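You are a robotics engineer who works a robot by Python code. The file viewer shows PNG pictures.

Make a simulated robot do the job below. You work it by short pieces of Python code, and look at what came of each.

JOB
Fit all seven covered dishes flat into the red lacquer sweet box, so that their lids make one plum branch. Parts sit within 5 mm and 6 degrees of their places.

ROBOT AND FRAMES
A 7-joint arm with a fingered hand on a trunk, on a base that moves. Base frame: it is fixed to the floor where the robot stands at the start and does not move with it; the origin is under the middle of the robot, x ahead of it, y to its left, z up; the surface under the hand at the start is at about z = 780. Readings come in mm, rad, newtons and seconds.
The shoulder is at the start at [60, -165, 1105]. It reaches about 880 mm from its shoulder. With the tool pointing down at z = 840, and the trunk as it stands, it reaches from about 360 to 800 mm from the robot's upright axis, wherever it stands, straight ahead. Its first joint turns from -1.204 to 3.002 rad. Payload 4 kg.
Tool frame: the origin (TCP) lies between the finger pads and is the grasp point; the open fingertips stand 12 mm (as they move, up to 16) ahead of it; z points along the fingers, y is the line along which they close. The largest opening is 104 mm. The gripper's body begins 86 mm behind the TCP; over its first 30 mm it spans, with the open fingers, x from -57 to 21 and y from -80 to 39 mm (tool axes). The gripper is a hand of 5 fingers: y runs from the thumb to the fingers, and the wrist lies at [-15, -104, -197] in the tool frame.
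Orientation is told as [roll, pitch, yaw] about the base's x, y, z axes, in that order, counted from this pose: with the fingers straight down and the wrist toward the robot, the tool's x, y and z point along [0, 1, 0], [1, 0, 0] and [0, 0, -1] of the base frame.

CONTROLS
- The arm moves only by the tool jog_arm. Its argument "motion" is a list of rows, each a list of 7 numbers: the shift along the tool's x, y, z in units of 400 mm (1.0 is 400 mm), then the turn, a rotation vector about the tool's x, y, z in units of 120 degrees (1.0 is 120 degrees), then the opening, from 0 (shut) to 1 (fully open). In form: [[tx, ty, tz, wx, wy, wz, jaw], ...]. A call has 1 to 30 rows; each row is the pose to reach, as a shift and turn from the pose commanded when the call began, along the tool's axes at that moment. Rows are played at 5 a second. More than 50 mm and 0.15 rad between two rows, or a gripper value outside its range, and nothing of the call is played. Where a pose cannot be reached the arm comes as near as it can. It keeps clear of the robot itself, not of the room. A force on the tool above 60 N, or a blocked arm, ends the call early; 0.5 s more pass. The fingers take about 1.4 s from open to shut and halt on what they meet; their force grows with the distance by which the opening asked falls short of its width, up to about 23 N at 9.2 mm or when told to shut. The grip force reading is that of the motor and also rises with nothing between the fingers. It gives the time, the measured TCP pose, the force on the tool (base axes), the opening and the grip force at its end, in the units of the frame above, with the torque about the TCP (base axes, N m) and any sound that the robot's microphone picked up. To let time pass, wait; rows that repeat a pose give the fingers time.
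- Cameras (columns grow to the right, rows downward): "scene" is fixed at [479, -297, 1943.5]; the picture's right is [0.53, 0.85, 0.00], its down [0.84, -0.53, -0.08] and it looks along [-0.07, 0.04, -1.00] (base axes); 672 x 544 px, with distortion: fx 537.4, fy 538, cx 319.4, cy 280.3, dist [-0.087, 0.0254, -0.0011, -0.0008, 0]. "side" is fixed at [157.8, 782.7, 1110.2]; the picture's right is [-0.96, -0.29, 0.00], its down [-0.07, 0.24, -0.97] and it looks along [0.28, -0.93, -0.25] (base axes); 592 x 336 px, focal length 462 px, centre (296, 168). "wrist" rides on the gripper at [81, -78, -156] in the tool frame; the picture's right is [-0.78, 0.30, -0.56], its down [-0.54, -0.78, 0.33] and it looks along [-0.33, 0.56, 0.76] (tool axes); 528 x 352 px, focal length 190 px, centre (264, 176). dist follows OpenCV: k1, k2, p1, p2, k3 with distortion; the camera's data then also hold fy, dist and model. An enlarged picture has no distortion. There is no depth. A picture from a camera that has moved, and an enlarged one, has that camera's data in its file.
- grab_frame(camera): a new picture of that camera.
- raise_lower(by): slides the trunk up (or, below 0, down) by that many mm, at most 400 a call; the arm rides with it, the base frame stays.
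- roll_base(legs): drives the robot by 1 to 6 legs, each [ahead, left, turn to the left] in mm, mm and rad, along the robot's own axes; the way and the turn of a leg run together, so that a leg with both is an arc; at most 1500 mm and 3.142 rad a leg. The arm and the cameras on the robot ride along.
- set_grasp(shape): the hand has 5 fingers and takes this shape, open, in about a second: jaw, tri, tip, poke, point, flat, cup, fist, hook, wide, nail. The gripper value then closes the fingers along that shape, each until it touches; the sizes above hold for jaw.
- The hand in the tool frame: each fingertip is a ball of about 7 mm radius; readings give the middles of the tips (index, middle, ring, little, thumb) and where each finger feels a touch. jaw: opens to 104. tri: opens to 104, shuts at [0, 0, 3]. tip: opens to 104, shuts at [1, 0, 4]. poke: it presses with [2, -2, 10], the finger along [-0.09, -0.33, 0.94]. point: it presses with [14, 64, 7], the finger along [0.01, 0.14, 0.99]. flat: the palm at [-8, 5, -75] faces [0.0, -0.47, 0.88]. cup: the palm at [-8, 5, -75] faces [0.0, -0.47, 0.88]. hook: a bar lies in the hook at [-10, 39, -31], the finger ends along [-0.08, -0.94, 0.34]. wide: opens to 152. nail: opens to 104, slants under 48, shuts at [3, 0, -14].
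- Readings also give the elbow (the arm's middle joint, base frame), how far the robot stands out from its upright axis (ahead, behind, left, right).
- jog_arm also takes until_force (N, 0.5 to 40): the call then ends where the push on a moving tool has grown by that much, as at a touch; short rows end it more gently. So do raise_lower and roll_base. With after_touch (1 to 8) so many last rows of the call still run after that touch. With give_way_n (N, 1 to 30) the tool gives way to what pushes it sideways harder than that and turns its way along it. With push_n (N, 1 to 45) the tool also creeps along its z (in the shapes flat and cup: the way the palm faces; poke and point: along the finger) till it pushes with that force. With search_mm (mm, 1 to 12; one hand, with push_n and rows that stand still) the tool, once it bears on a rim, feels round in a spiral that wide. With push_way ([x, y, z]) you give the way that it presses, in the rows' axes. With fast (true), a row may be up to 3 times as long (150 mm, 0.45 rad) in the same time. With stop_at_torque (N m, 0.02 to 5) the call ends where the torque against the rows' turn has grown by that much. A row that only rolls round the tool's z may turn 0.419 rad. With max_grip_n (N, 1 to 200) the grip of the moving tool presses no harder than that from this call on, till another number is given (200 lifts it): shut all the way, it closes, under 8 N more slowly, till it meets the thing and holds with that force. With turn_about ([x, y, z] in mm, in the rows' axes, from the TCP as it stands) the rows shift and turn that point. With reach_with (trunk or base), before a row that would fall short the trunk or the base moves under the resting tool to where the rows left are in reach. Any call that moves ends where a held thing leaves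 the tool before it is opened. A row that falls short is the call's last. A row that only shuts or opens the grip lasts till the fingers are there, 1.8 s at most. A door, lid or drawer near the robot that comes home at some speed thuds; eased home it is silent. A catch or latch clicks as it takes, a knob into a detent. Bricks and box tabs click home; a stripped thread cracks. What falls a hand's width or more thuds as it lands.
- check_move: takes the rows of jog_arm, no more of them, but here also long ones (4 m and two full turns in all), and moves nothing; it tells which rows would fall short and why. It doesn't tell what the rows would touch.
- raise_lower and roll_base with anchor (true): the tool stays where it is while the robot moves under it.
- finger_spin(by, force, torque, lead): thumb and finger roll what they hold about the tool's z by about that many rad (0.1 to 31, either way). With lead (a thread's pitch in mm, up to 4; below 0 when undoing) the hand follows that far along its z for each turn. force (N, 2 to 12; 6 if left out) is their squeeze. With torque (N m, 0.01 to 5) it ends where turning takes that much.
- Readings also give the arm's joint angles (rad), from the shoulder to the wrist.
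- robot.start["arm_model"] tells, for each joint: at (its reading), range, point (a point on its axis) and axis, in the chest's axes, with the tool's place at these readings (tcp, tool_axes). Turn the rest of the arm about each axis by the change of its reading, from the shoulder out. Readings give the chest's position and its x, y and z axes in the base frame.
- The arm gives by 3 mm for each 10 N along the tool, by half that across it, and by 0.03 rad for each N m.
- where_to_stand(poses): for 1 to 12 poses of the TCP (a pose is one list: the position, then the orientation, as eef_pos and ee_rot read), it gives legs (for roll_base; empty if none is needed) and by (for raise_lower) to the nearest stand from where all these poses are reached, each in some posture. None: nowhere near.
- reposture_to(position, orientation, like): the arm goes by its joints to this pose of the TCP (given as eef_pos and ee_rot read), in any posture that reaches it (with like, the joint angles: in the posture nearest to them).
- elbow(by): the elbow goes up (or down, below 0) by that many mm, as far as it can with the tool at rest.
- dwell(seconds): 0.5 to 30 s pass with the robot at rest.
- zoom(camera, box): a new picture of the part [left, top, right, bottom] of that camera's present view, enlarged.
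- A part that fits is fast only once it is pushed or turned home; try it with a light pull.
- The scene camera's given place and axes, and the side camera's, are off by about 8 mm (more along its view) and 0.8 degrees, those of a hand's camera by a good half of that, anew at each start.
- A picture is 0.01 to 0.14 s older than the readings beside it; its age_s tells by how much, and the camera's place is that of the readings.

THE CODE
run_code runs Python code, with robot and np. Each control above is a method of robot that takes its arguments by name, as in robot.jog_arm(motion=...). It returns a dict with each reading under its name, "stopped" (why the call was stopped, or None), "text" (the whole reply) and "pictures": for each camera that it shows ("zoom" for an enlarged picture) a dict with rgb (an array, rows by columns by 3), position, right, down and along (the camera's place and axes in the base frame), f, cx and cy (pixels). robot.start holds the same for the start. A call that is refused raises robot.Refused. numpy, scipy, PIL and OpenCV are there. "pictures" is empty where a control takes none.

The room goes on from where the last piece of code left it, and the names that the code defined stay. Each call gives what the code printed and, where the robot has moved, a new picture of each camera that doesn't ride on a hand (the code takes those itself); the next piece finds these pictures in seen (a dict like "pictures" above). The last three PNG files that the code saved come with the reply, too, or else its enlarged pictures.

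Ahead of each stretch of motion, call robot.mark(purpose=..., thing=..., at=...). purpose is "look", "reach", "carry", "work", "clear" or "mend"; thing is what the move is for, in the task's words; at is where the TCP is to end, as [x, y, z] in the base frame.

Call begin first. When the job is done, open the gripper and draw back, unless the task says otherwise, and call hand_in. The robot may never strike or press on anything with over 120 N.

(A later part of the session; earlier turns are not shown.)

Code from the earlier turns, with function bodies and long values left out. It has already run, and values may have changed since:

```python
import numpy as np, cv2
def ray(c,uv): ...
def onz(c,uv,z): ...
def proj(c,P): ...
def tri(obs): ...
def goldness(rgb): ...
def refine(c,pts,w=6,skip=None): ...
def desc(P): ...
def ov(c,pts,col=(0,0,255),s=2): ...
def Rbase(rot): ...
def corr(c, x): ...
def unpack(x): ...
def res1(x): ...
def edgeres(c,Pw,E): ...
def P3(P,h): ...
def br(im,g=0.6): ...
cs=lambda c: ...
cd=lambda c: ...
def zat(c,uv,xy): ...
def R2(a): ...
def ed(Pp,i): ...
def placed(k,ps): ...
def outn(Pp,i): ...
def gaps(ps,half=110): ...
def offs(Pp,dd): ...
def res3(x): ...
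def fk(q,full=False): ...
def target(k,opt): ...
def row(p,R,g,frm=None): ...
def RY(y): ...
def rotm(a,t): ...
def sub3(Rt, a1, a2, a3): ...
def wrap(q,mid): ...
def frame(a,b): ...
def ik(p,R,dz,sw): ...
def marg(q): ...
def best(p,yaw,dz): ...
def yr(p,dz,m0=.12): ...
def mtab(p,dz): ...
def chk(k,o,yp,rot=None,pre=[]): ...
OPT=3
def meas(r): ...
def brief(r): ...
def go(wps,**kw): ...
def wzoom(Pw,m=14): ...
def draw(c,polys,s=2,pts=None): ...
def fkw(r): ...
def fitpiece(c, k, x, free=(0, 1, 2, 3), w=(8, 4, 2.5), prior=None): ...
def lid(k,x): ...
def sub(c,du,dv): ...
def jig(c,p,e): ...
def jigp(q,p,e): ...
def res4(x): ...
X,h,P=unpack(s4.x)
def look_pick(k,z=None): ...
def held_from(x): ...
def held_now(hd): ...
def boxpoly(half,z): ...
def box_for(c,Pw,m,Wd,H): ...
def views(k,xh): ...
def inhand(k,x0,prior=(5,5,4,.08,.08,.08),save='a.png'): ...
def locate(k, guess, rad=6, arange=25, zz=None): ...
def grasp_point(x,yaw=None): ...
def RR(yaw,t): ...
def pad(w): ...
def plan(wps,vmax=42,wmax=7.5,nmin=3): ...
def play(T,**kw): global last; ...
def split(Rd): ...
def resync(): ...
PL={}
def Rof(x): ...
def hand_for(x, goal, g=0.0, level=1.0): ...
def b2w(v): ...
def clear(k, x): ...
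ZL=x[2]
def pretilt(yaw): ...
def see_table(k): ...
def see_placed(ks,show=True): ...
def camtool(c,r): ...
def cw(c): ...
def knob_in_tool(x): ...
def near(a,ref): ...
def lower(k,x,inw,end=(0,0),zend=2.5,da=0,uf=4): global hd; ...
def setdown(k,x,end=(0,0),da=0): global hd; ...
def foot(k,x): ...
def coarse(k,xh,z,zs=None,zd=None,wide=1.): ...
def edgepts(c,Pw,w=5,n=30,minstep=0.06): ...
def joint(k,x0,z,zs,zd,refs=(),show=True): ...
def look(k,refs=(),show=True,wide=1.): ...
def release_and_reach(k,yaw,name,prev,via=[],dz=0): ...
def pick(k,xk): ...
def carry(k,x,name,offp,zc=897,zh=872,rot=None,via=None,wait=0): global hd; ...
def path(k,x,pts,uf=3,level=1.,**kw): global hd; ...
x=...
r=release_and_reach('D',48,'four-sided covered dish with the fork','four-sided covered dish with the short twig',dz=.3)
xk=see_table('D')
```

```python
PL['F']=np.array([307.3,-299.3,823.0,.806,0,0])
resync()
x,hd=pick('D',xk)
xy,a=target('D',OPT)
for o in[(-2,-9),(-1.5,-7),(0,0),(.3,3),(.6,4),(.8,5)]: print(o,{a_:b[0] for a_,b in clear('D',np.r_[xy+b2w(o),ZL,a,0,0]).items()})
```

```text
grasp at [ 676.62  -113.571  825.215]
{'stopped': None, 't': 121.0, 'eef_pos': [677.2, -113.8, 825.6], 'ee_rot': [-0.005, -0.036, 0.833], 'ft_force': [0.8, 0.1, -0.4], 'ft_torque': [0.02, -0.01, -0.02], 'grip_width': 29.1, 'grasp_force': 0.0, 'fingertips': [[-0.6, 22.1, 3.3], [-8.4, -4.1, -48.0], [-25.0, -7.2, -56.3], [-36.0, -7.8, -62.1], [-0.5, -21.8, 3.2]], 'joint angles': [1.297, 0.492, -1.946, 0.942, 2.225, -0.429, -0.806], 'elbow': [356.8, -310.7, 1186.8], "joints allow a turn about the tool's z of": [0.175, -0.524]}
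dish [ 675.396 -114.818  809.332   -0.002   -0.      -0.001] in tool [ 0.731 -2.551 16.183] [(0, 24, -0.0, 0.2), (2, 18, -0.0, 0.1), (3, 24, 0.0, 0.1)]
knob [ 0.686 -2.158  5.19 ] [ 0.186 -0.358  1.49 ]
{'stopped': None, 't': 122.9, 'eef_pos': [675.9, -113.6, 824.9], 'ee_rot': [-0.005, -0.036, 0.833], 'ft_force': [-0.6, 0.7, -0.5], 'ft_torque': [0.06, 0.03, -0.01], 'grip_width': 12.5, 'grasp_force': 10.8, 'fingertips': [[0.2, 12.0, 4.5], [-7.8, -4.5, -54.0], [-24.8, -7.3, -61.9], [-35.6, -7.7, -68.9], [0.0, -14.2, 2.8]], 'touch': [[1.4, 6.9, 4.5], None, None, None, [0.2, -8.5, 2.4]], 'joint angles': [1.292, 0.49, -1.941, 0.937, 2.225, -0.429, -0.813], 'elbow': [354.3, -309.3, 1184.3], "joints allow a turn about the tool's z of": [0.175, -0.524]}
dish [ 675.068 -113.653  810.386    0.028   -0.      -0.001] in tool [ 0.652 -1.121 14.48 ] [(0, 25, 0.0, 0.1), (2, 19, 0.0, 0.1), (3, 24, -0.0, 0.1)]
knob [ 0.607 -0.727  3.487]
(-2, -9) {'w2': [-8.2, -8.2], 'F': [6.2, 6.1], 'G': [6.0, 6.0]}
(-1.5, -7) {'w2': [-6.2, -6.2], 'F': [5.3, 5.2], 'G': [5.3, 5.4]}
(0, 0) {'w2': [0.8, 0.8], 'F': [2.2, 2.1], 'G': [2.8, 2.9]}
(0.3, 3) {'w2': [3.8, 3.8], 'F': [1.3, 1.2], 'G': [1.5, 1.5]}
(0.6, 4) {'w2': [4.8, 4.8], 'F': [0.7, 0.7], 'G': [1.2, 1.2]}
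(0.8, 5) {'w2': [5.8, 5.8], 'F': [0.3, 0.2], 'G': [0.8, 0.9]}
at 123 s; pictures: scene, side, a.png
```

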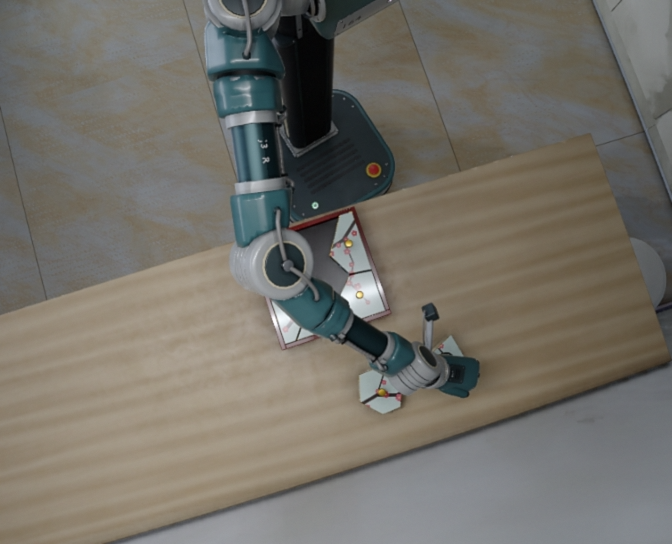

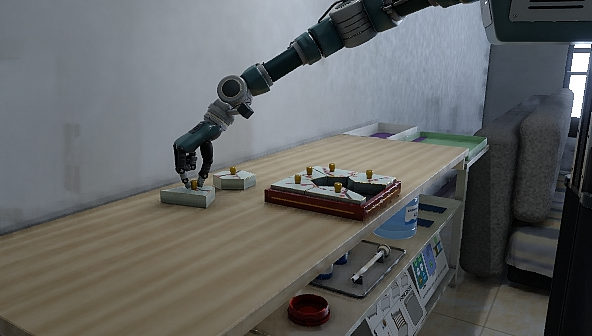

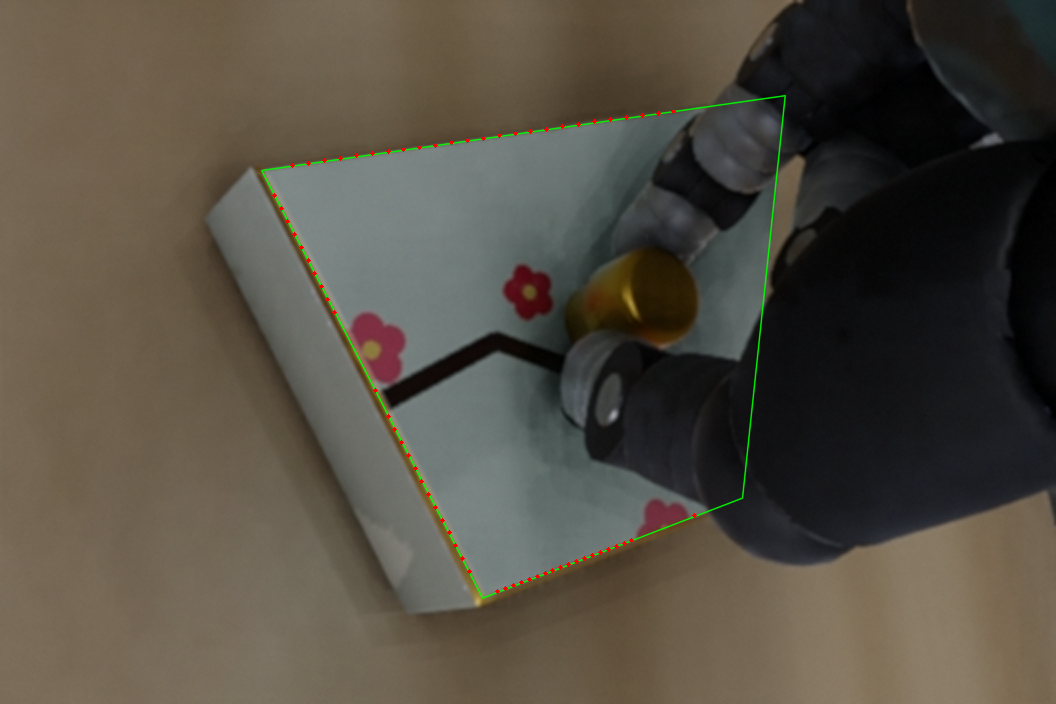

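```python
r=carry('D',x,'four-sided covered dish with the fork, into the slot at the near wall of the sweet box',(-1.7,-8),zc=905,zh=875)
if r: x=look('D',refs=['F','G']);print(foot('D',x))
```

```text
20 every row is in reach
{'stopped': None, 't': 127.5, 'eef_pos': [303.1, -213.7, 873.2], 'ee_rot': [-0.01, -0.04, 2.187], 'ft_force': [0.7, -1.3, -1.0], 'ft_torque': [-0.02, 0.02, 0.03], 'grip_width': 11.6, 'grasp_force': 10.4, 'fingertips': [[0.2, 12.0, 4.5], [-8.7, -3.2, -59.3], [-24.7, -5.5, -65.2], [-37.1, -5.6, -70.6], [0.0, -14.2, 2.8]], 'touch': [[0.9, 6.9, 4.7], None, None, None, [-0.2, -7.9, 2.5]], 'joint angles': [1.339, 1.243, -1.988, 1.962, 2.026, -1.018, -1.796], 'elbow': [182.5, -481.6, 1240.5], "joints allow a turn about the tool's z of": [1.047, -2.618]}
wrist [(0, 25, -0.5), (2, 19, -0.2), (3, 24, 0.3)]
scene [(0, 11, 0.2), (3, 12, -0.3)]
side [(1, 30, -0.1), (3, 8, 0.2)]
ref F [(0, 30, 0.5), (1, 29, 0.3), (2, 30, 0.3), (3, 20, 0.0), (4, 30, 0.1)]
ref G [(0, 22, -0.0), (1, 27, 0.2), (4, 11, 0.1)]
coarse [ 302.995 -213.445  858.16     1.379    0.044   -0.068] 
joint [ 301.007 -213.767  859.488    1.388    0.007   -0.022] 
jig [-1.885  0.863  0.545  0.     0.002  0.003] in tool [ 1.885  0.606 13.729]
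turned in the pinch 0.4 off [-9.295  3.892] 0.47 {'w2': [[-8.7, -9.6], [-8.2, -9.1]], 'F': [[6.3, 5.6], [6.4, 5.8]], 'G': [[7.3, 6.7], [6.8, 6.2]]}
[[  33.163 -118.145  829.718]
 [ -81.782 -119.066  831.011]
 [ -36.231  -46.522  831.947]
 [  16.433  -48.528  831.306]]
at 128 s; pictures: scene, side, a.png, b.png
```

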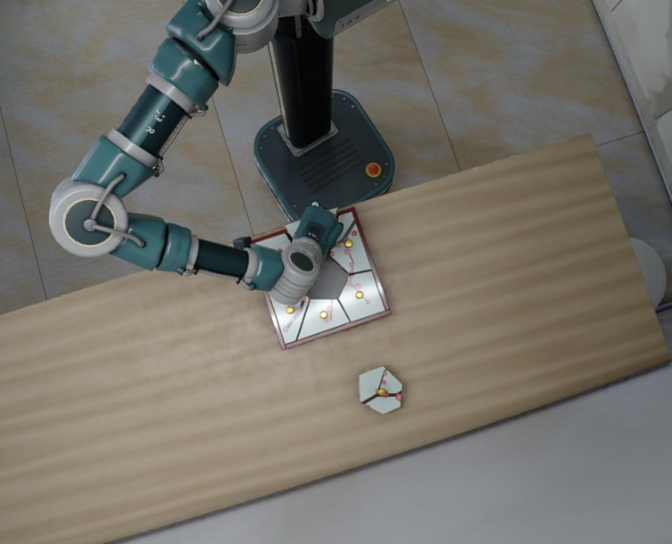

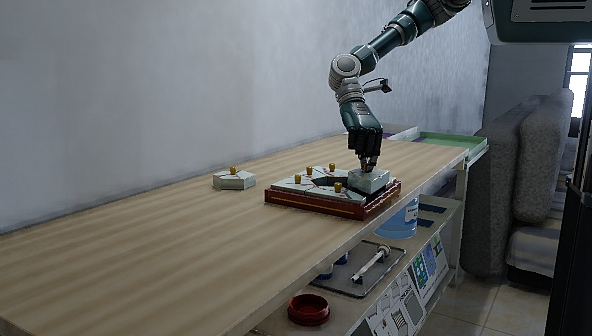

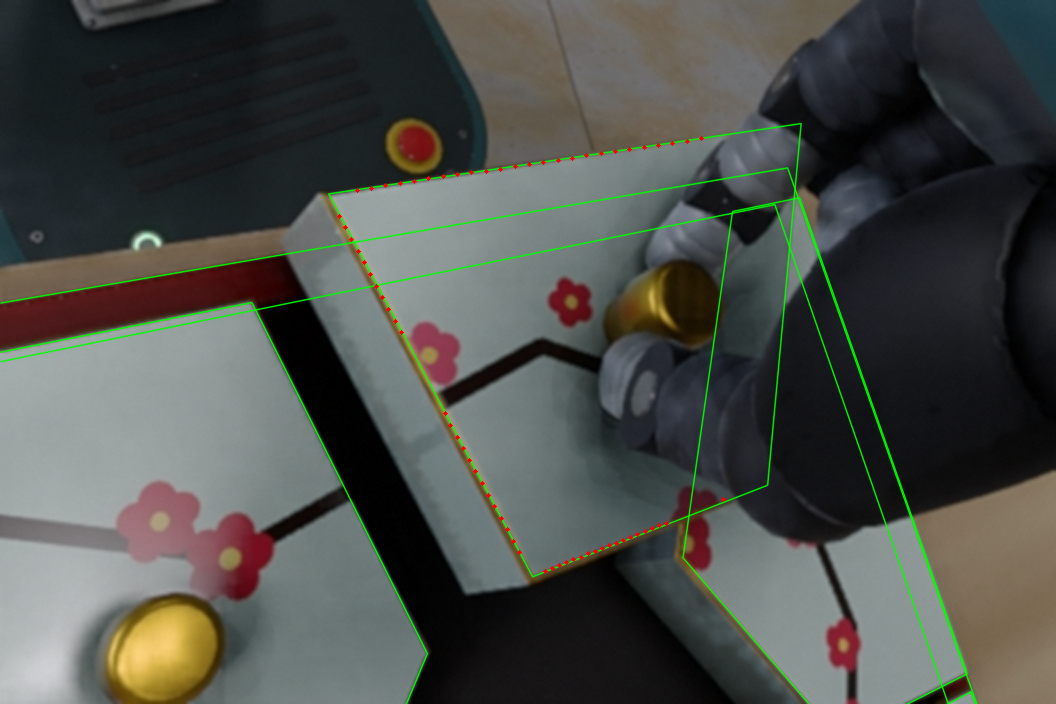

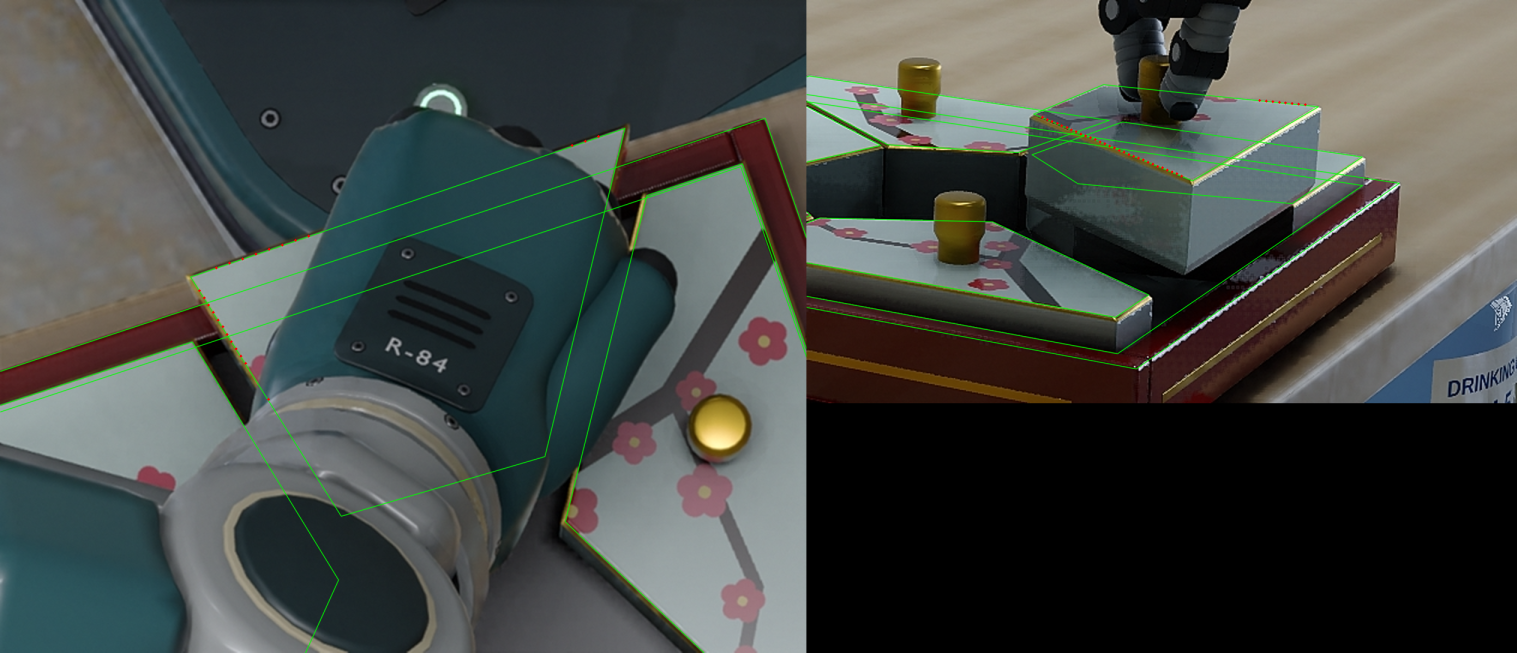

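```python
r=path('D',x,[(-2.1,-9,858),(-2.1,-9,853.5),(-2.1,-9,849),(-1.7,-6.5,846.5),(-.8,-2,845.6),(0,2,845.3),(.2,3.2,845.3),(.2,3.2,845.3)],uf=2.5)
if r: x=look('D',refs=['F','G']);print(foot('D',x))
```

```text
every row is in reach
{'stopped': None, 't': 129.3, 'eef_pos': [315.4, -219.0, 858.9], 'ee_rot': [0.01, -0.044, 2.177], 'ft_force': [-0.4, 0.1, -0.8], 'ft_torque': [-0.01, 0.01, 0.01], 'grip_width': 11.6, 'grasp_force': 10.6, 'fingertips': [[0.2, 12.0, 4.5], [-8.7, -3.2, -59.3], [-24.7, -5.5, -65.2], [-37.1, -5.6, -70.6], [0.0, -14.2, 2.8]], 'touch': [[0.8, 7.0, 3.6], None, None, None, [-0.1, -8.6, 2.6]], 'joint angles': [1.344, 1.192, -2.018, 1.881, 2.068, -1.016, -1.831], 'elbow': [195.8, -473.6, 1234.4], "joints allow a turn about the tool's z of": [1.047, -2.618]}
wrist [(0, 27, 0.3), (2, 19, -0.1), (3, 23, 0.5)]
scene [(0, 14, -0.3), (3, 12, -0.5)]
side [(0, 12, -0.0), (1, 29, -0.0), (3, 11, 0.2)]
ref F [(0, 30, 0.4), (1, 29, -0.0), (2, 30, 0.5), (3, 26, 0.1), (4, 27, -0.3)]
ref G [(0, 23, 0.1), (1, 23, 0.4), (4, 6, 0.1)]
coarse [ 314.396 -220.131  845.484    1.378   -0.004    0.013] 
joint [ 314.268 -218.449  845.629    1.379   -0.003    0.004] 
jig [-0.602  1.571  0.799 -0.002  0.002  0.003] in tool [ 0.483  0.513 13.312]
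turned in the pinch -0.0 off [ 3.967 -0.79 ] -0.06 {'w2': [[4.8, 4.9], [4.7, 4.9]], 'F': [[1.4, 1.4], [1.3, 1.3]], 'G': [[0.5, 0.6], [0.6, 0.7]]}
[[  34.809 -105.302  817.446]
 [ -80.146 -105.16   816.993]
 [ -33.939  -33.026  816.931]
 [  18.708  -35.52   817.146]]
at 129 s; pictures: scene, side, a.png, b.png
```

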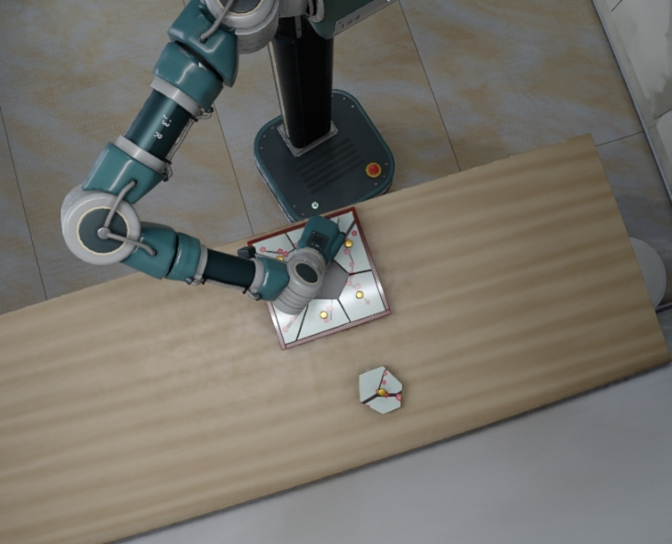

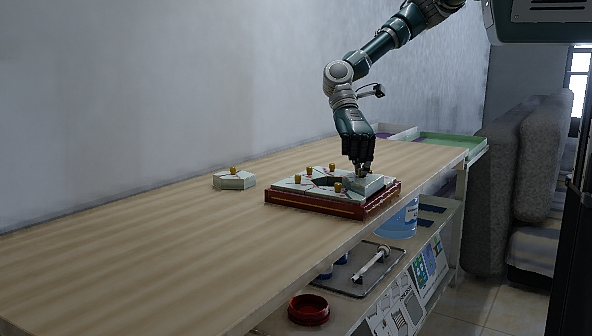

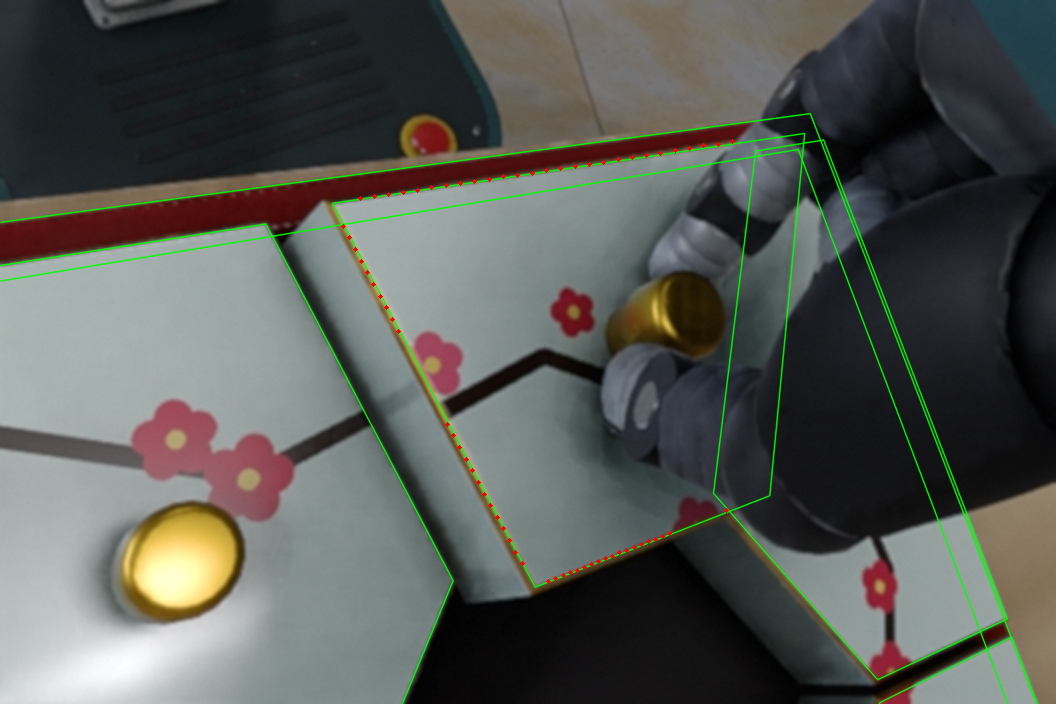

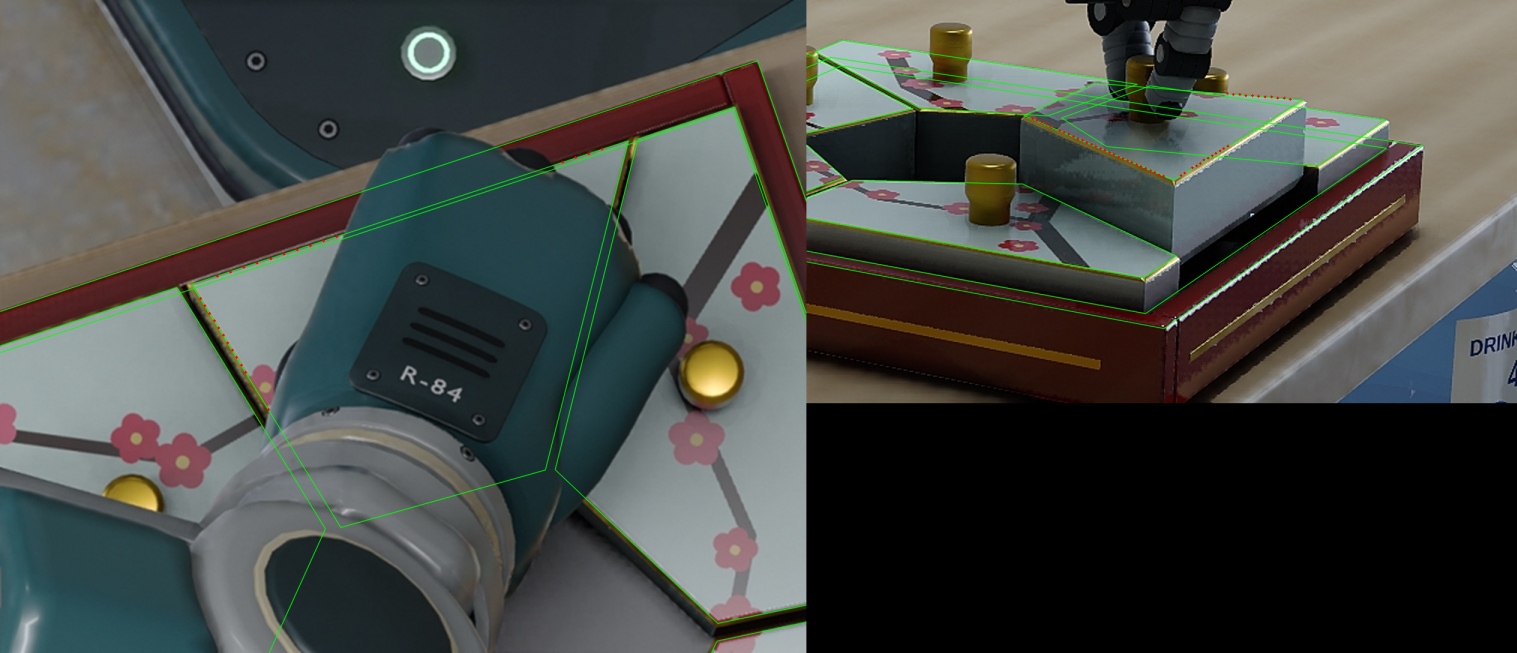

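```python
r=path('D',x,[(.1,3.5,844.3),(.1,3.3,841),(.1,3.2,837),(0,2.2,833),(-.1,.8,829),(-.2,-.5,826.3),(-.2,-.8,825),(-.2,-.8,ZL+.6),(-.2,-.8,ZL-.9)],uf=3.5)
if r: x=look('D',refs=['F','G']);print(foot('D',x))
```

```text
every row is in reach
{'stopped': "stopped in row 9: the force on the tool changed by as much as was asked; the commanded pose now lies on the row's line, as far along as the tool got", 't': 132.0, 'eef_pos': [310.7, -218.3, 837.7], 'ee_rot': [0.01, -0.044, 2.177], 'ft_force': [0.9, -0.1, -1.1], 'ft_torque': [-0.01, 0.01, -0.02], 'grip_width': 11.6, 'grasp_force': 10.9, 'fingertips': [[0.2, 12.0, 4.5], [-8.7, -3.2, -59.3], [-24.7, -5.5, -65.2], [-37.1, -5.6, -70.6], [0.0, -14.2, 2.8]], 'touch': [[1.3, 7.2, 3.8], None, None, None, [-0.1, -8.4, 2.3]], 'joint angles': [1.29, 1.168, -2.019, 1.848, 2.061, -0.974, -1.861], 'elbow': [200.3, -474.3, 1224.7], "joints allow a turn about the tool's z of": [1.047, -2.618], 'stopped in row 9': "the force on the tool changed by as much as was asked; the commanded pose now lies on the row's line, as far along as the tool got"}
wrist [(0, 25, 0.4), (1, 10, -0.2), (2, 19, -0.0), (3, 23, 0.5)]
scene [(0, 14, -0.1), (3, 12, -0.5)]
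side [(0, 10, -0.3), (1, 30, 0.1), (2, 23, 0.1), (3, 11, 0.1)]
ref F [(0, 30, 0.2), (1, 29, 0.2), (2, 30, 0.4), (3, 19, 0.0), (4, 29, -0.2)]
ref G [(0, 22, 0.2), (1, 21, 0.4), (4, 8, 0.2)]
coarse [ 309.752 -218.933  822.895    1.376    0.008   -0.004] 
joint [ 309.29  -218.34   823.119    1.376    0.004   -0.003] 
jig [-0.949  0.848 -0.337 -0.     0.002  0.003] in tool [ 1.035  0.129 14.612]
turned in the pinch -0.2 off [-1.012 -0.681] -0.21 {'w2': [[-0.2, 0.2], [-0.2, 0.3]], 'F': [[1.4, 1.6], [1.6, 1.7]], 'G': [[3.8, 4.2], [3.7, 4.0]]}
[[  35.488 -110.146  794.284]
 [ -79.466 -109.695  794.871]
 [ -33.065  -37.685  794.8  ]
 [  19.574  -40.32   794.526]]
at 132 s; pictures: scene, side, a.png, b.png
```

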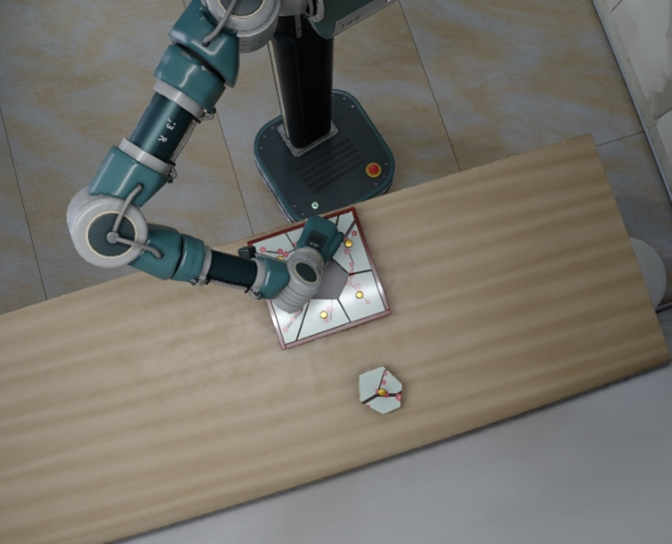

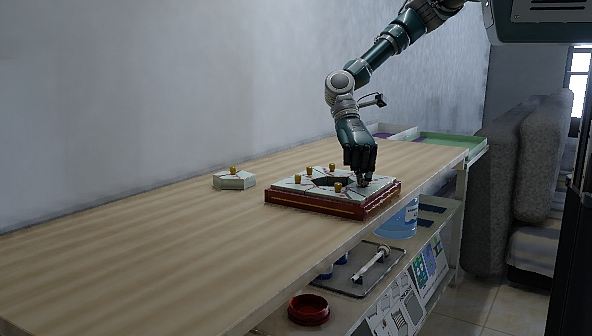

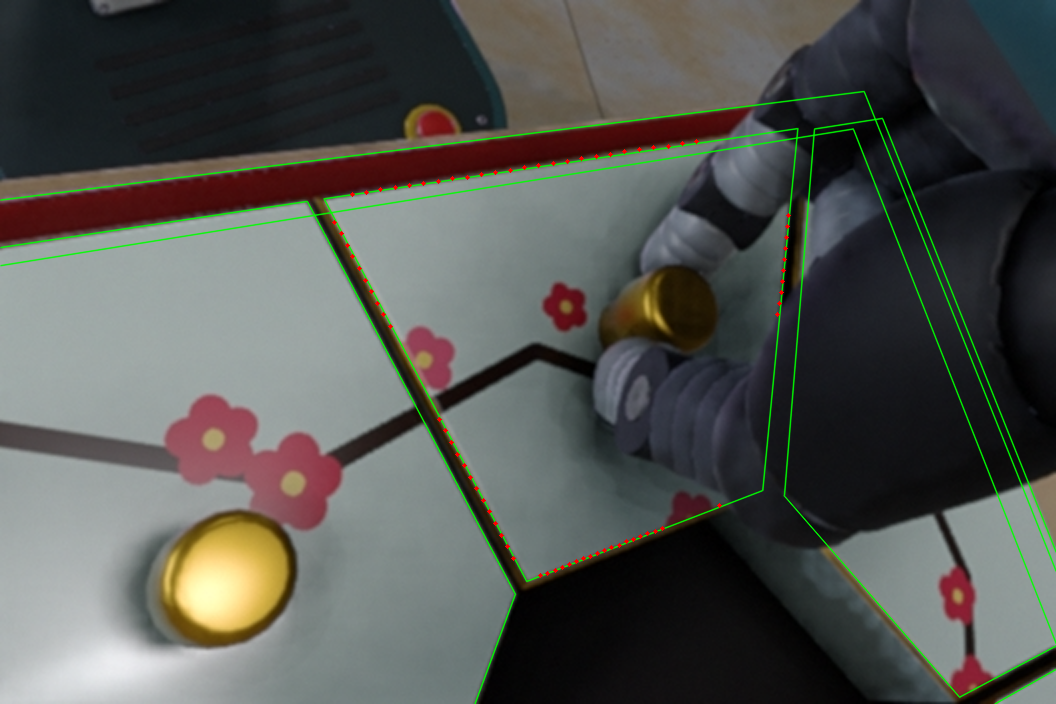

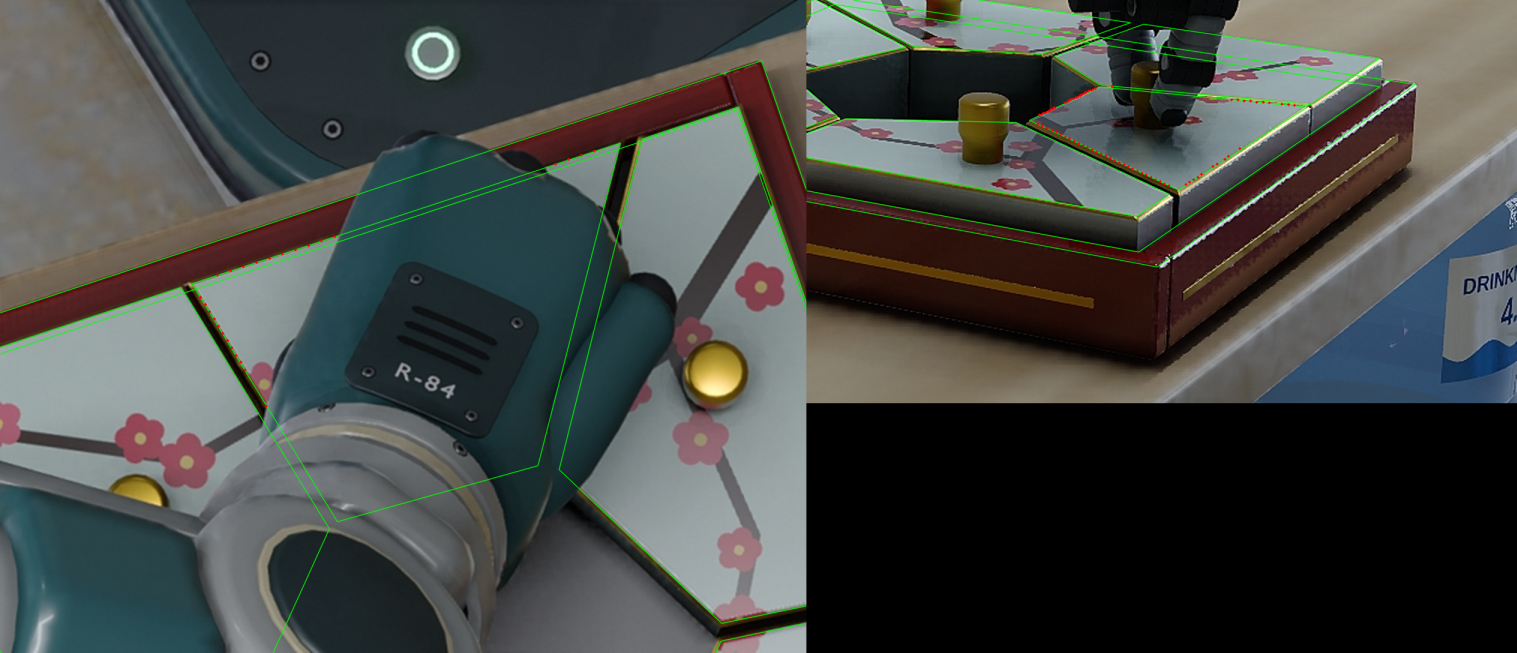

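```python
PL['D']=x.copy();PL['D'][2]=ZL;PL['D'][4:]=0
resync()
for yy in(50,60,68):
    b1_=best(np.r_[P['C'].mean(0),825],yy,170);b2_=best(np.r_[target('C',OPT)[0],860],yy-136,170);print(yy,b1_[0],b2_[0],b2_[1])
PL0={k:v.copy() for k,v in PL.items()}
r=release_and_reach('C',60,'six-sided covered dish for the middle','four-sided covered dish with the fork',dz=.2)
xk=see_table('C');see_placed(['A','B','F','G','E','D'])
```

```text
50 0.810102213694887 0.161259737115528 [ 1.237  0.897 -1.922  2.069  0.862 -1.776  2.841]
60 0.6503092643538186 0.25791690344774043 [ 1.217  0.934 -1.928  2.121  0.735 -1.749  2.703]
68 0.47705187550917105 0.29358768426187165 [ 1.417  0.899 -2.195  2.159  0.719 -1.617  2.708]
{'stopped': None, 't': 133.5, 'eef_pos': [310.6, -218.0, 836.4], 'ee_rot': [0.01, -0.044, 2.177], 'ft_force': [-0.1, -0.7, -0.8], 'ft_torque': [0.03, 0.0, -0.01], 'grip_width': 32.2, 'grasp_force': 0.1, 'fingertips': [[-0.2, 22.5, 4.4], [-7.7, -3.8, -48.5], [-26.0, -7.4, -58.2], [-37.1, -8.8, -62.8], [-0.3, -23.7, 3.1]], 'joint angles': [1.288, 1.166, -2.019, 1.848, 2.059, -0.972, -1.859], 'elbow': [203.3, -471.4, 1224.3], "joints allow a turn about the tool's z of": [1.047, -2.618]}
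13 every row is in reach
{'stopped': None, 't': 136.7, 'eef_pos': [647.9, -263.3, 846.7], 'ee_rot': [-0.002, -0.04, 1.05], 'ft_force': [0.7, -1.0, -0.5], 'ft_torque': [0.02, 0.04, -0.01], 'grip_width': 36.7, 'grasp_force': 0.1, 'fingertips': [[0.5, 25.3, 3.9], [-9.2, -3.9, -48.4], [-24.2, -6.8, -55.9], [-37.1, -9.2, -62.6], [0.4, -26.1, 2.6]], 'joint angles': [1.229, 0.709, -1.735, 0.801, 2.419, -0.833, -1.407], 'elbow': [313.2, -370.8, 1183.4], "joints allow a turn about the tool's z of": [0.524, -0.349]}
dish [ 648.158 -264.307  809.987   -0.001   -0.002   -0.002] in tool [-0.651 -2.213 36.655] [(0, 30, 0.3, 0.1), (1, 29, -0.2, 0.1), (2, 12, -0.1, 0.1), (3, 26, 0.2, 0.1), (5, 30, -0.2, 0.3)]
A [ 406.757 -334.946  822.975    1.236   -0.001    0.   ] off [ 0.7 -0.3] -0.2 edges 5 4
B [ 455.46  -197.846  823.038   -0.645   -0.       0.   ] off [ 0.7 -0.3] -0.0 edges 5 5
F [ 307.304 -299.275  823.032    0.804   -0.001    0.   ] off [-1.  -0.1] -0.1 edges 5 5
G [ 354.117 -160.673  823.189   -2.357   -0.002    0.003] off [0.2 0.8] -0.1 edges 5 5
E [ 451.58  -281.637  823.       1.829   -0.001   -0.001] off [ 0.6 -0.1] 0.4 edges 3 4
D [ 309.329 -217.862  823.133    1.378    0.002   -0.002] off [-1.  -0.2] -0.1 edges 4 4
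  A {'w0': [0.1, 0.2], 'w1': [0.5, 0.9], 'E': [1.8, 2.8], 'F': [3.7, 4.0]}
  B {'w0': [-0.2, 0.2], 'w3': [0.9, 0.9], 'E': [1.6, 2.0], 'G': [3.2, 2.8]}
  F {'w1': [0.5, 0.6], 'w2': [-0.2, -0.1], 'A': [4.0, 3.7], 'D': [1.9, 2.0]}
  G {'w2': [0.9, 0.9], 'w3': [-0.0, 0.2], 'D': [3.6, 3.6], 'B': [2.8, 3.2]}
  E {'w0': [0.5, -0.1], 'B': [2.0, 1.6], 'A': [2.8, 1.8]}
  D {'w2': [-0.2, 0.0], 'F': [2.0, 1.9], 'G': [3.6, 3.6]}
at 137 s; pictures: scene, side, a.png, b.png
```

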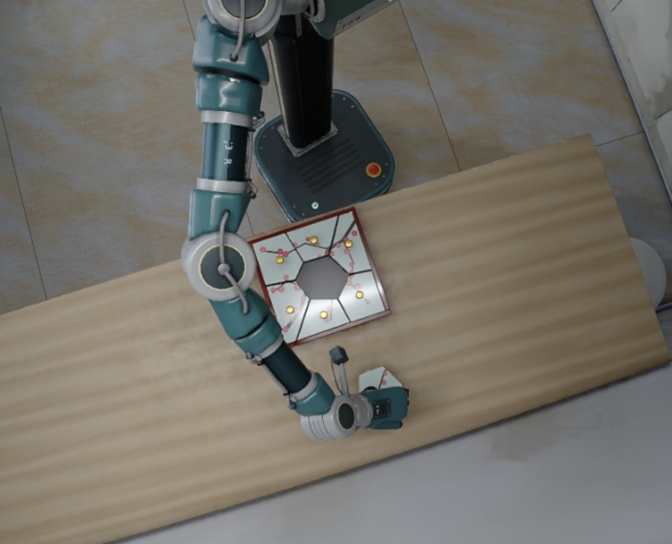

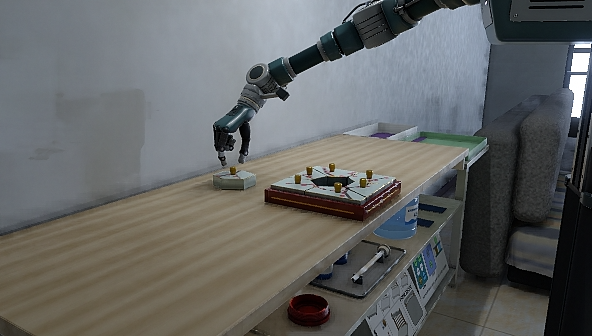

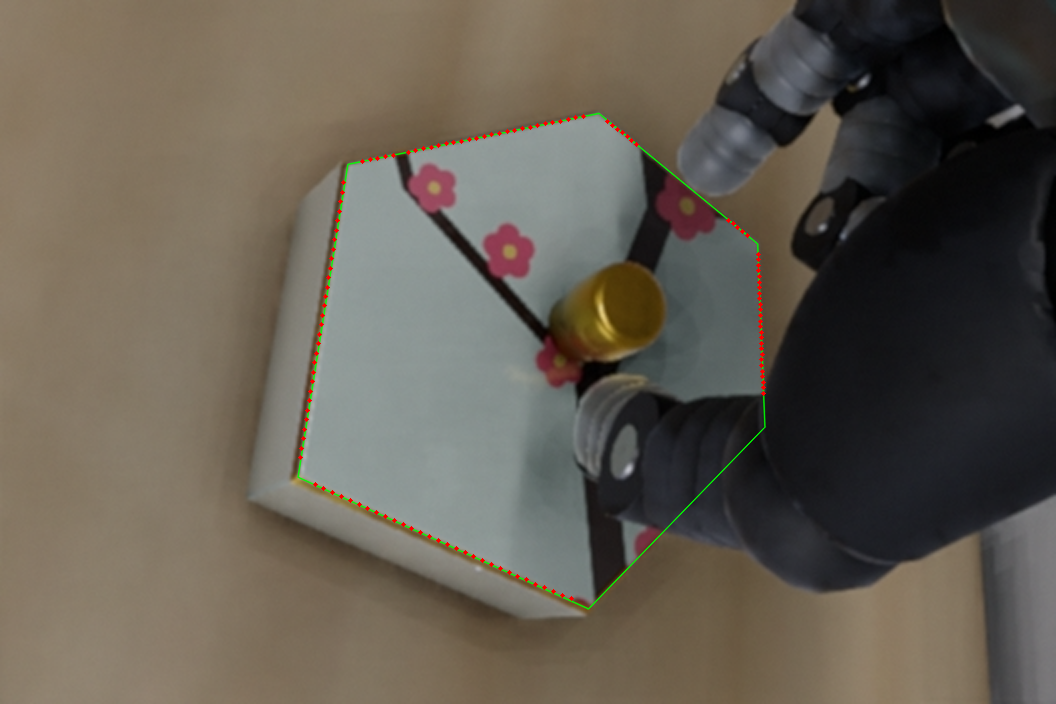

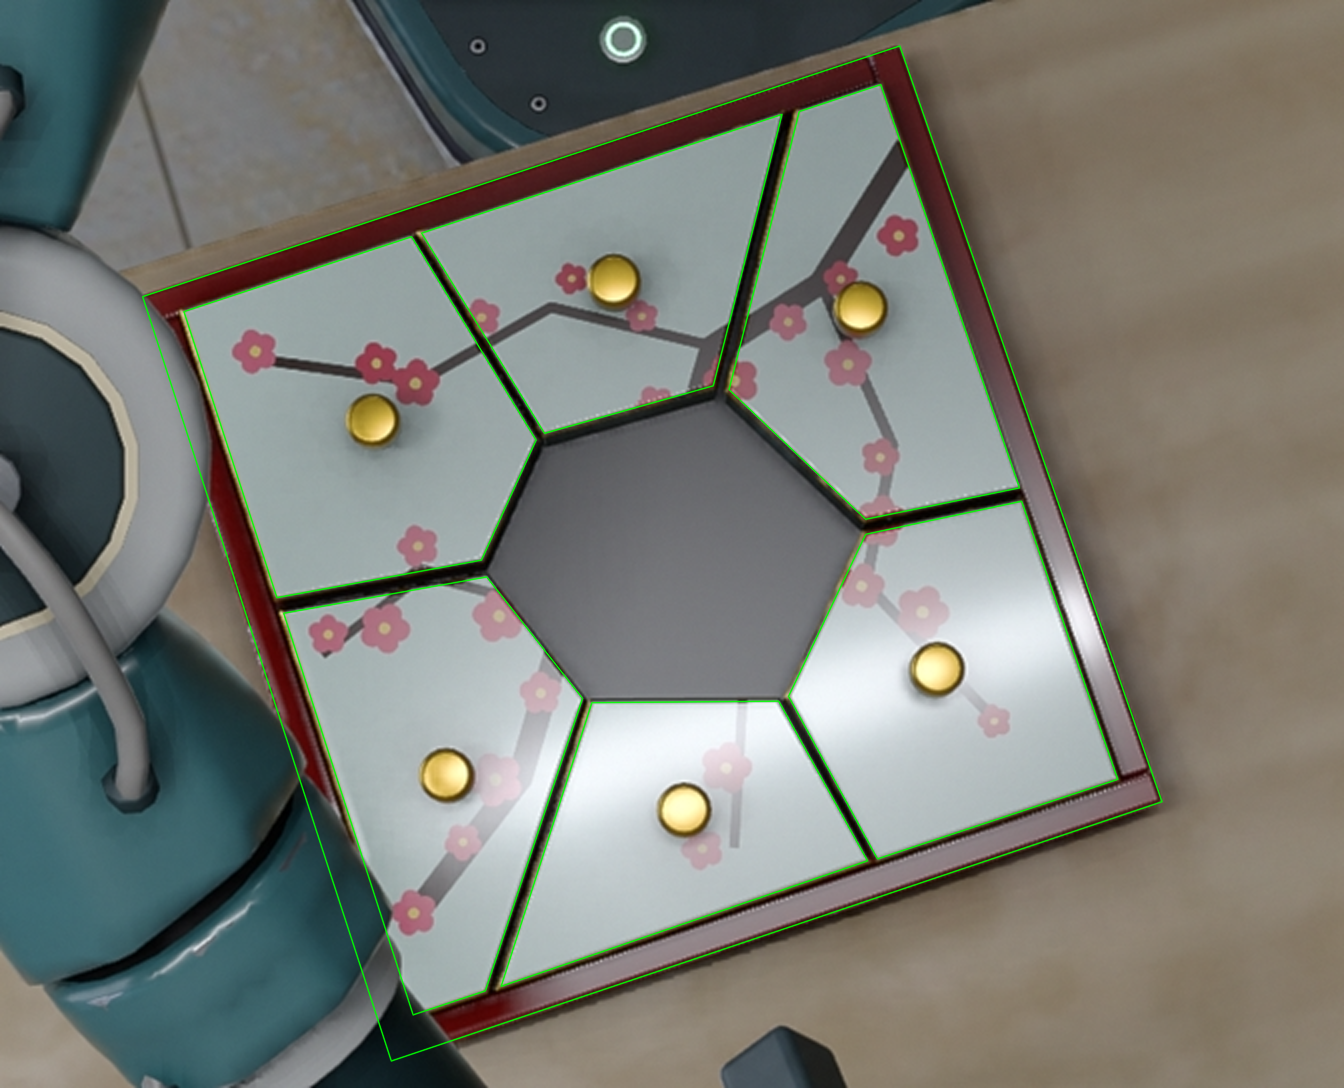

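```python
resync()
x,hd=pick('C',xk)
xy,a=target('C',OPT)
from scipy.optimize import minimize
def mg(v): return -min(min(min(q) for q in b) for b in clear('C',np.r_[xy+b2w(v[:2]),ZL,a+np.radians(v[2]),0,0]).values())
bs=min(((mg((i,j,t)),i,j,t) for i in np.arange(-1,1.01,.2) for j in np.arange(-1,1.01,.2) for t in(-.4,0,.4)));print(bs)
print({a_:b[0] for a_,b in clear('C',np.r_[xy+b2w(bs[1:3]),ZL,a+np.radians(bs[3]),0,0]).items()})
```

```text
grasp at [ 649.487 -262.994  824.887]
{'stopped': None, 't': 138.8, 'eef_pos': [650.0, -261.9, 825.8], 'ee_rot': [0.004, -0.03, 1.05], 'ft_force': [-0.4, 0.0, 0.6], 'ft_torque': [-0.02, -0.02, 0.0], 'grip_width': 29.7, 'grasp_force': 0.0, 'fingertips': [[0.4, 21.3, 4.0], [-8.5, -4.2, -47.0], [-24.6, -7.2, -55.0], [-35.5, -8.8, -62.4], [0.5, -22.1, 4.0]], 'joint angles': [1.18, 0.658, -1.703, 0.71, 2.424, -0.85, -1.454], 'elbow': [319.1, -358.1, 1167.7], "joints allow a turn about the tool's z of": [0.698, -0.175]}
dish [ 649.217 -263.321  810.336   -0.001   -0.001   -0.002] in tool [-0.089 -2.085 15.408] [(0, 30, 0.0, 0.1), (1, 28, -0.0, 0.1), (2, 7, 0.0, 0.1), (5, 30, -0.0, 0.1)]
knob [-0.017 -1.753  4.413] [-0.517  0.047  0.713]
{'stopped': None, 't': 140.5, 'eef_pos': [650.1, -261.8, 825.8], 'ee_rot': [0.003, -0.032, 1.051], 'ft_force': [0.0, -1.0, -0.4], 'mean force': [0.19, -0.28, 0.04], 'ft_torque': [0.05, -0.01, 0.01], 'grip_width': 10.1, 'grasp_force': 10.1, 'fingertips': [[0.6, 10.7, 3.5], [-7.9, -2.6, -53.3], [-24.3, -6.5, -61.5], [-35.7, -7.8, -66.9], [-0.3, -15.8, 2.7]], 'touch': [[0.7, 5.8, 4.4], None, None, None, [0.1, -8.8, 3.3]], 'joint angles': [1.18, 0.658, -1.703, 0.709, 2.426, -0.85, -1.452], 'elbow': [319.1, -358.1, 1167.7], "joints allow a turn about the tool's z of": [0.698, -0.175]}
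dish [ 649.409 -263.011  810.426    0.003   -0.002   -0.004] in tool [-0.048 -1.886 15.322] [(0, 30, 0.1, 0.1), (1, 28, -0.1, 0.1), (2, 12, 0.1, 0.2), (5, 30, -0.0, 0.1)]
knob [ 0.037 -1.541  4.328]
(-2.5, np.float64(-0.20000000000000018), np.float64(-0.40000000000000013), 0)
{'B': [2.7, 2.6], 'E': [3.0, 3.3], 'A': [2.8, 2.7], 'F': [3.0, 2.9], 'D': [2.6, 2.6], 'G': [2.5, 2.5]}
at 141 s; pictures: scene, side, a.png
```

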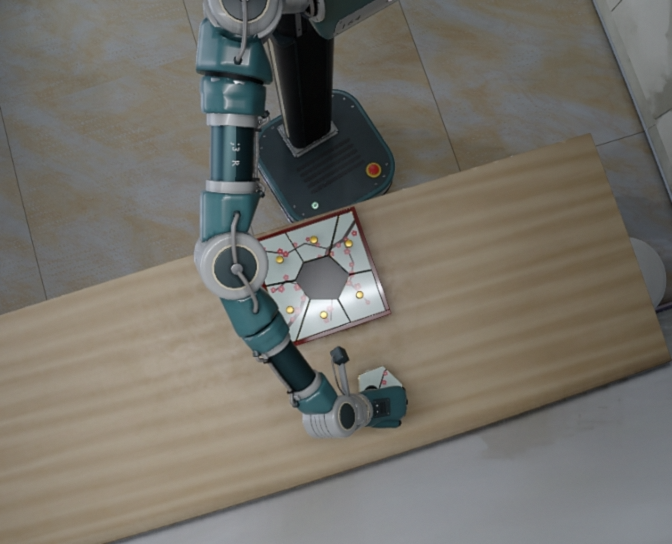

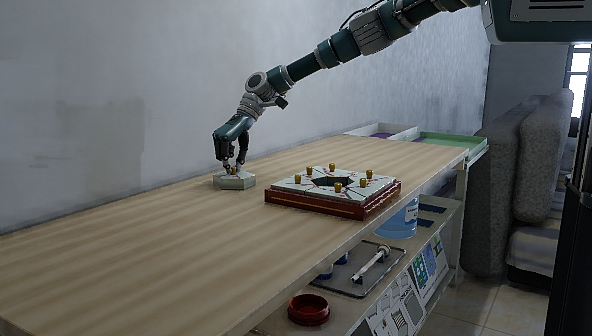

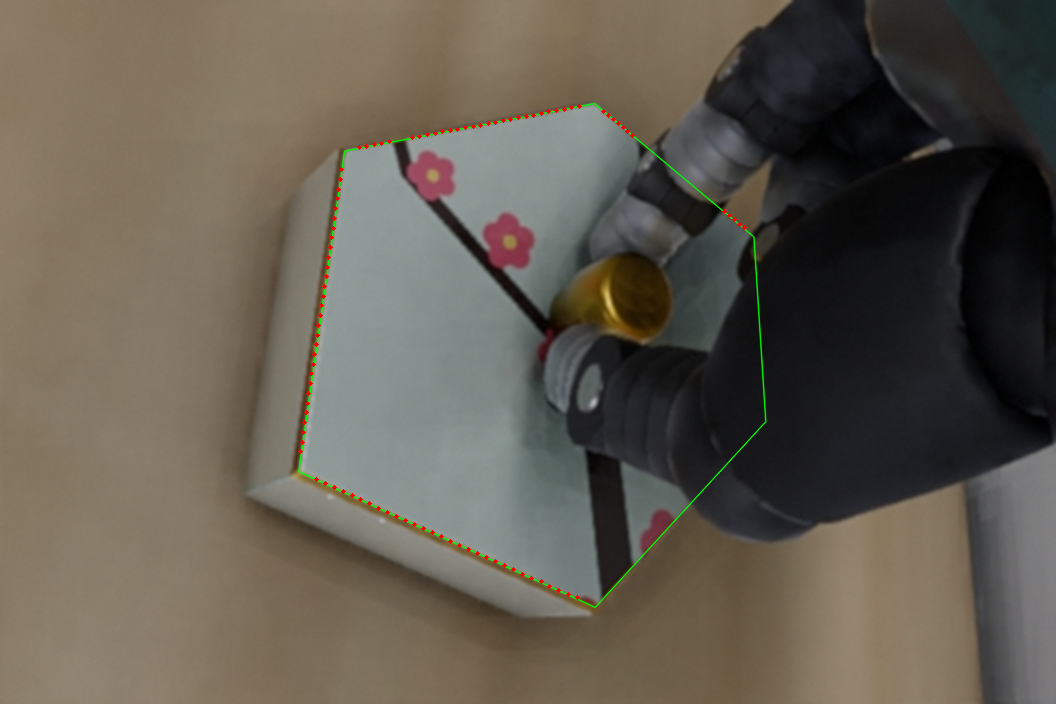

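```python
r=carry('C',x,'six-sided covered dish, into the middle of the sweet box',(-.2,-.4),zc=905,zh=877)
if r: x=look('C',refs=['B','E','G']);print(foot('C',x))
```

```text
28 every row is in reach
{'stopped': None, 't': 147.3, 'eef_pos': [383.4, -246.4, 876.1], 'ee_rot': [0.008, -0.035, -1.333], 'ft_force': [-0.7, -0.1, -0.6], 'ft_torque': [0.01, -0.02, 0.03], 'grip_width': 9.8, 'grasp_force': 10.7, 'fingertips': [[1.7, 10.0, 4.2], [-7.9, -1.6, -58.8], [-25.2, -3.9, -66.2], [-37.0, -5.9, -70.6], [-0.3, -15.8, 2.7]], 'touch': [[0.9, 5.9, 4.7], None, None, None, [-0.7, -9.2, 3.3]], 'joint angles': [1.206, 0.929, -1.885, 2.159, 0.733, -1.834, 2.716], 'elbow': [260.8, -424.0, 1191.4], "joints allow a turn about the tool's z of": [0.524, -1.92]}
wrist [(0, 30, 0.2), (1, 25, -0.5), (5, 29, 0.3)]
scene [(0, 19, -0.3), (1, 23, -0.0), (2, 12, 0.0), (5, 9, -0.4)]
side [(0, 29, 0.1), (1, 20, 0.3), (2, 9, 0.1), (3, 9, -0.4), (4, 10, -0.8), (5, 21, 0.3)]
ref B [(0, 30, -0.3), (1, 30, 0.6), (2, 28, 0.6), (3, 21, 0.1), (4, 25, -0.3)]
ref E [(0, 29, 0.2), (2, 30, 1.0), (3, 30, -0.1)]
ref G [(0, 24, 0.2), (1, 10, 0.1), (2, 15, 0.7), (4, 17, 0.1)]
coarse [ 381.651 -244.311  861.733   -2.362    0.016    0.027] 
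joint [ 381.353 -244.257  861.503   -2.359    0.015    0.027] 
jig [-1.454  0.31   0.352  0.002 -0.008  0.002] in tool [-1.6   -3.074 14.486]
turned in the pinch 1.2 off [-1.923  2.318] 0.88 {'B': [[3.4, 2.5], [3.8, 2.9]], 'E': [[6.0, 5.4], [6.7, 6.2]], 'A': [[5.3, 4.5], [5.7, 4.9]], 'F': [[3.2, 2.5], [2.8, 2.1]], 'D': [[1.0, 0.1], [0.2, -0.7]], 'G': [[0.5, -0.4], [-0.0, -1.0]]}
[[-62.225  10.785 833.203]
 [-25.722  49.777 831.725]
 [ 27.553  32.972 831.768]
 [ 44.083 -10.598 832.925]
 [ 17.699 -40.212 834.036]
 [-35.275 -38.557 834.443]]
at 147 s; pictures: scene, side, a.png, b.png
```

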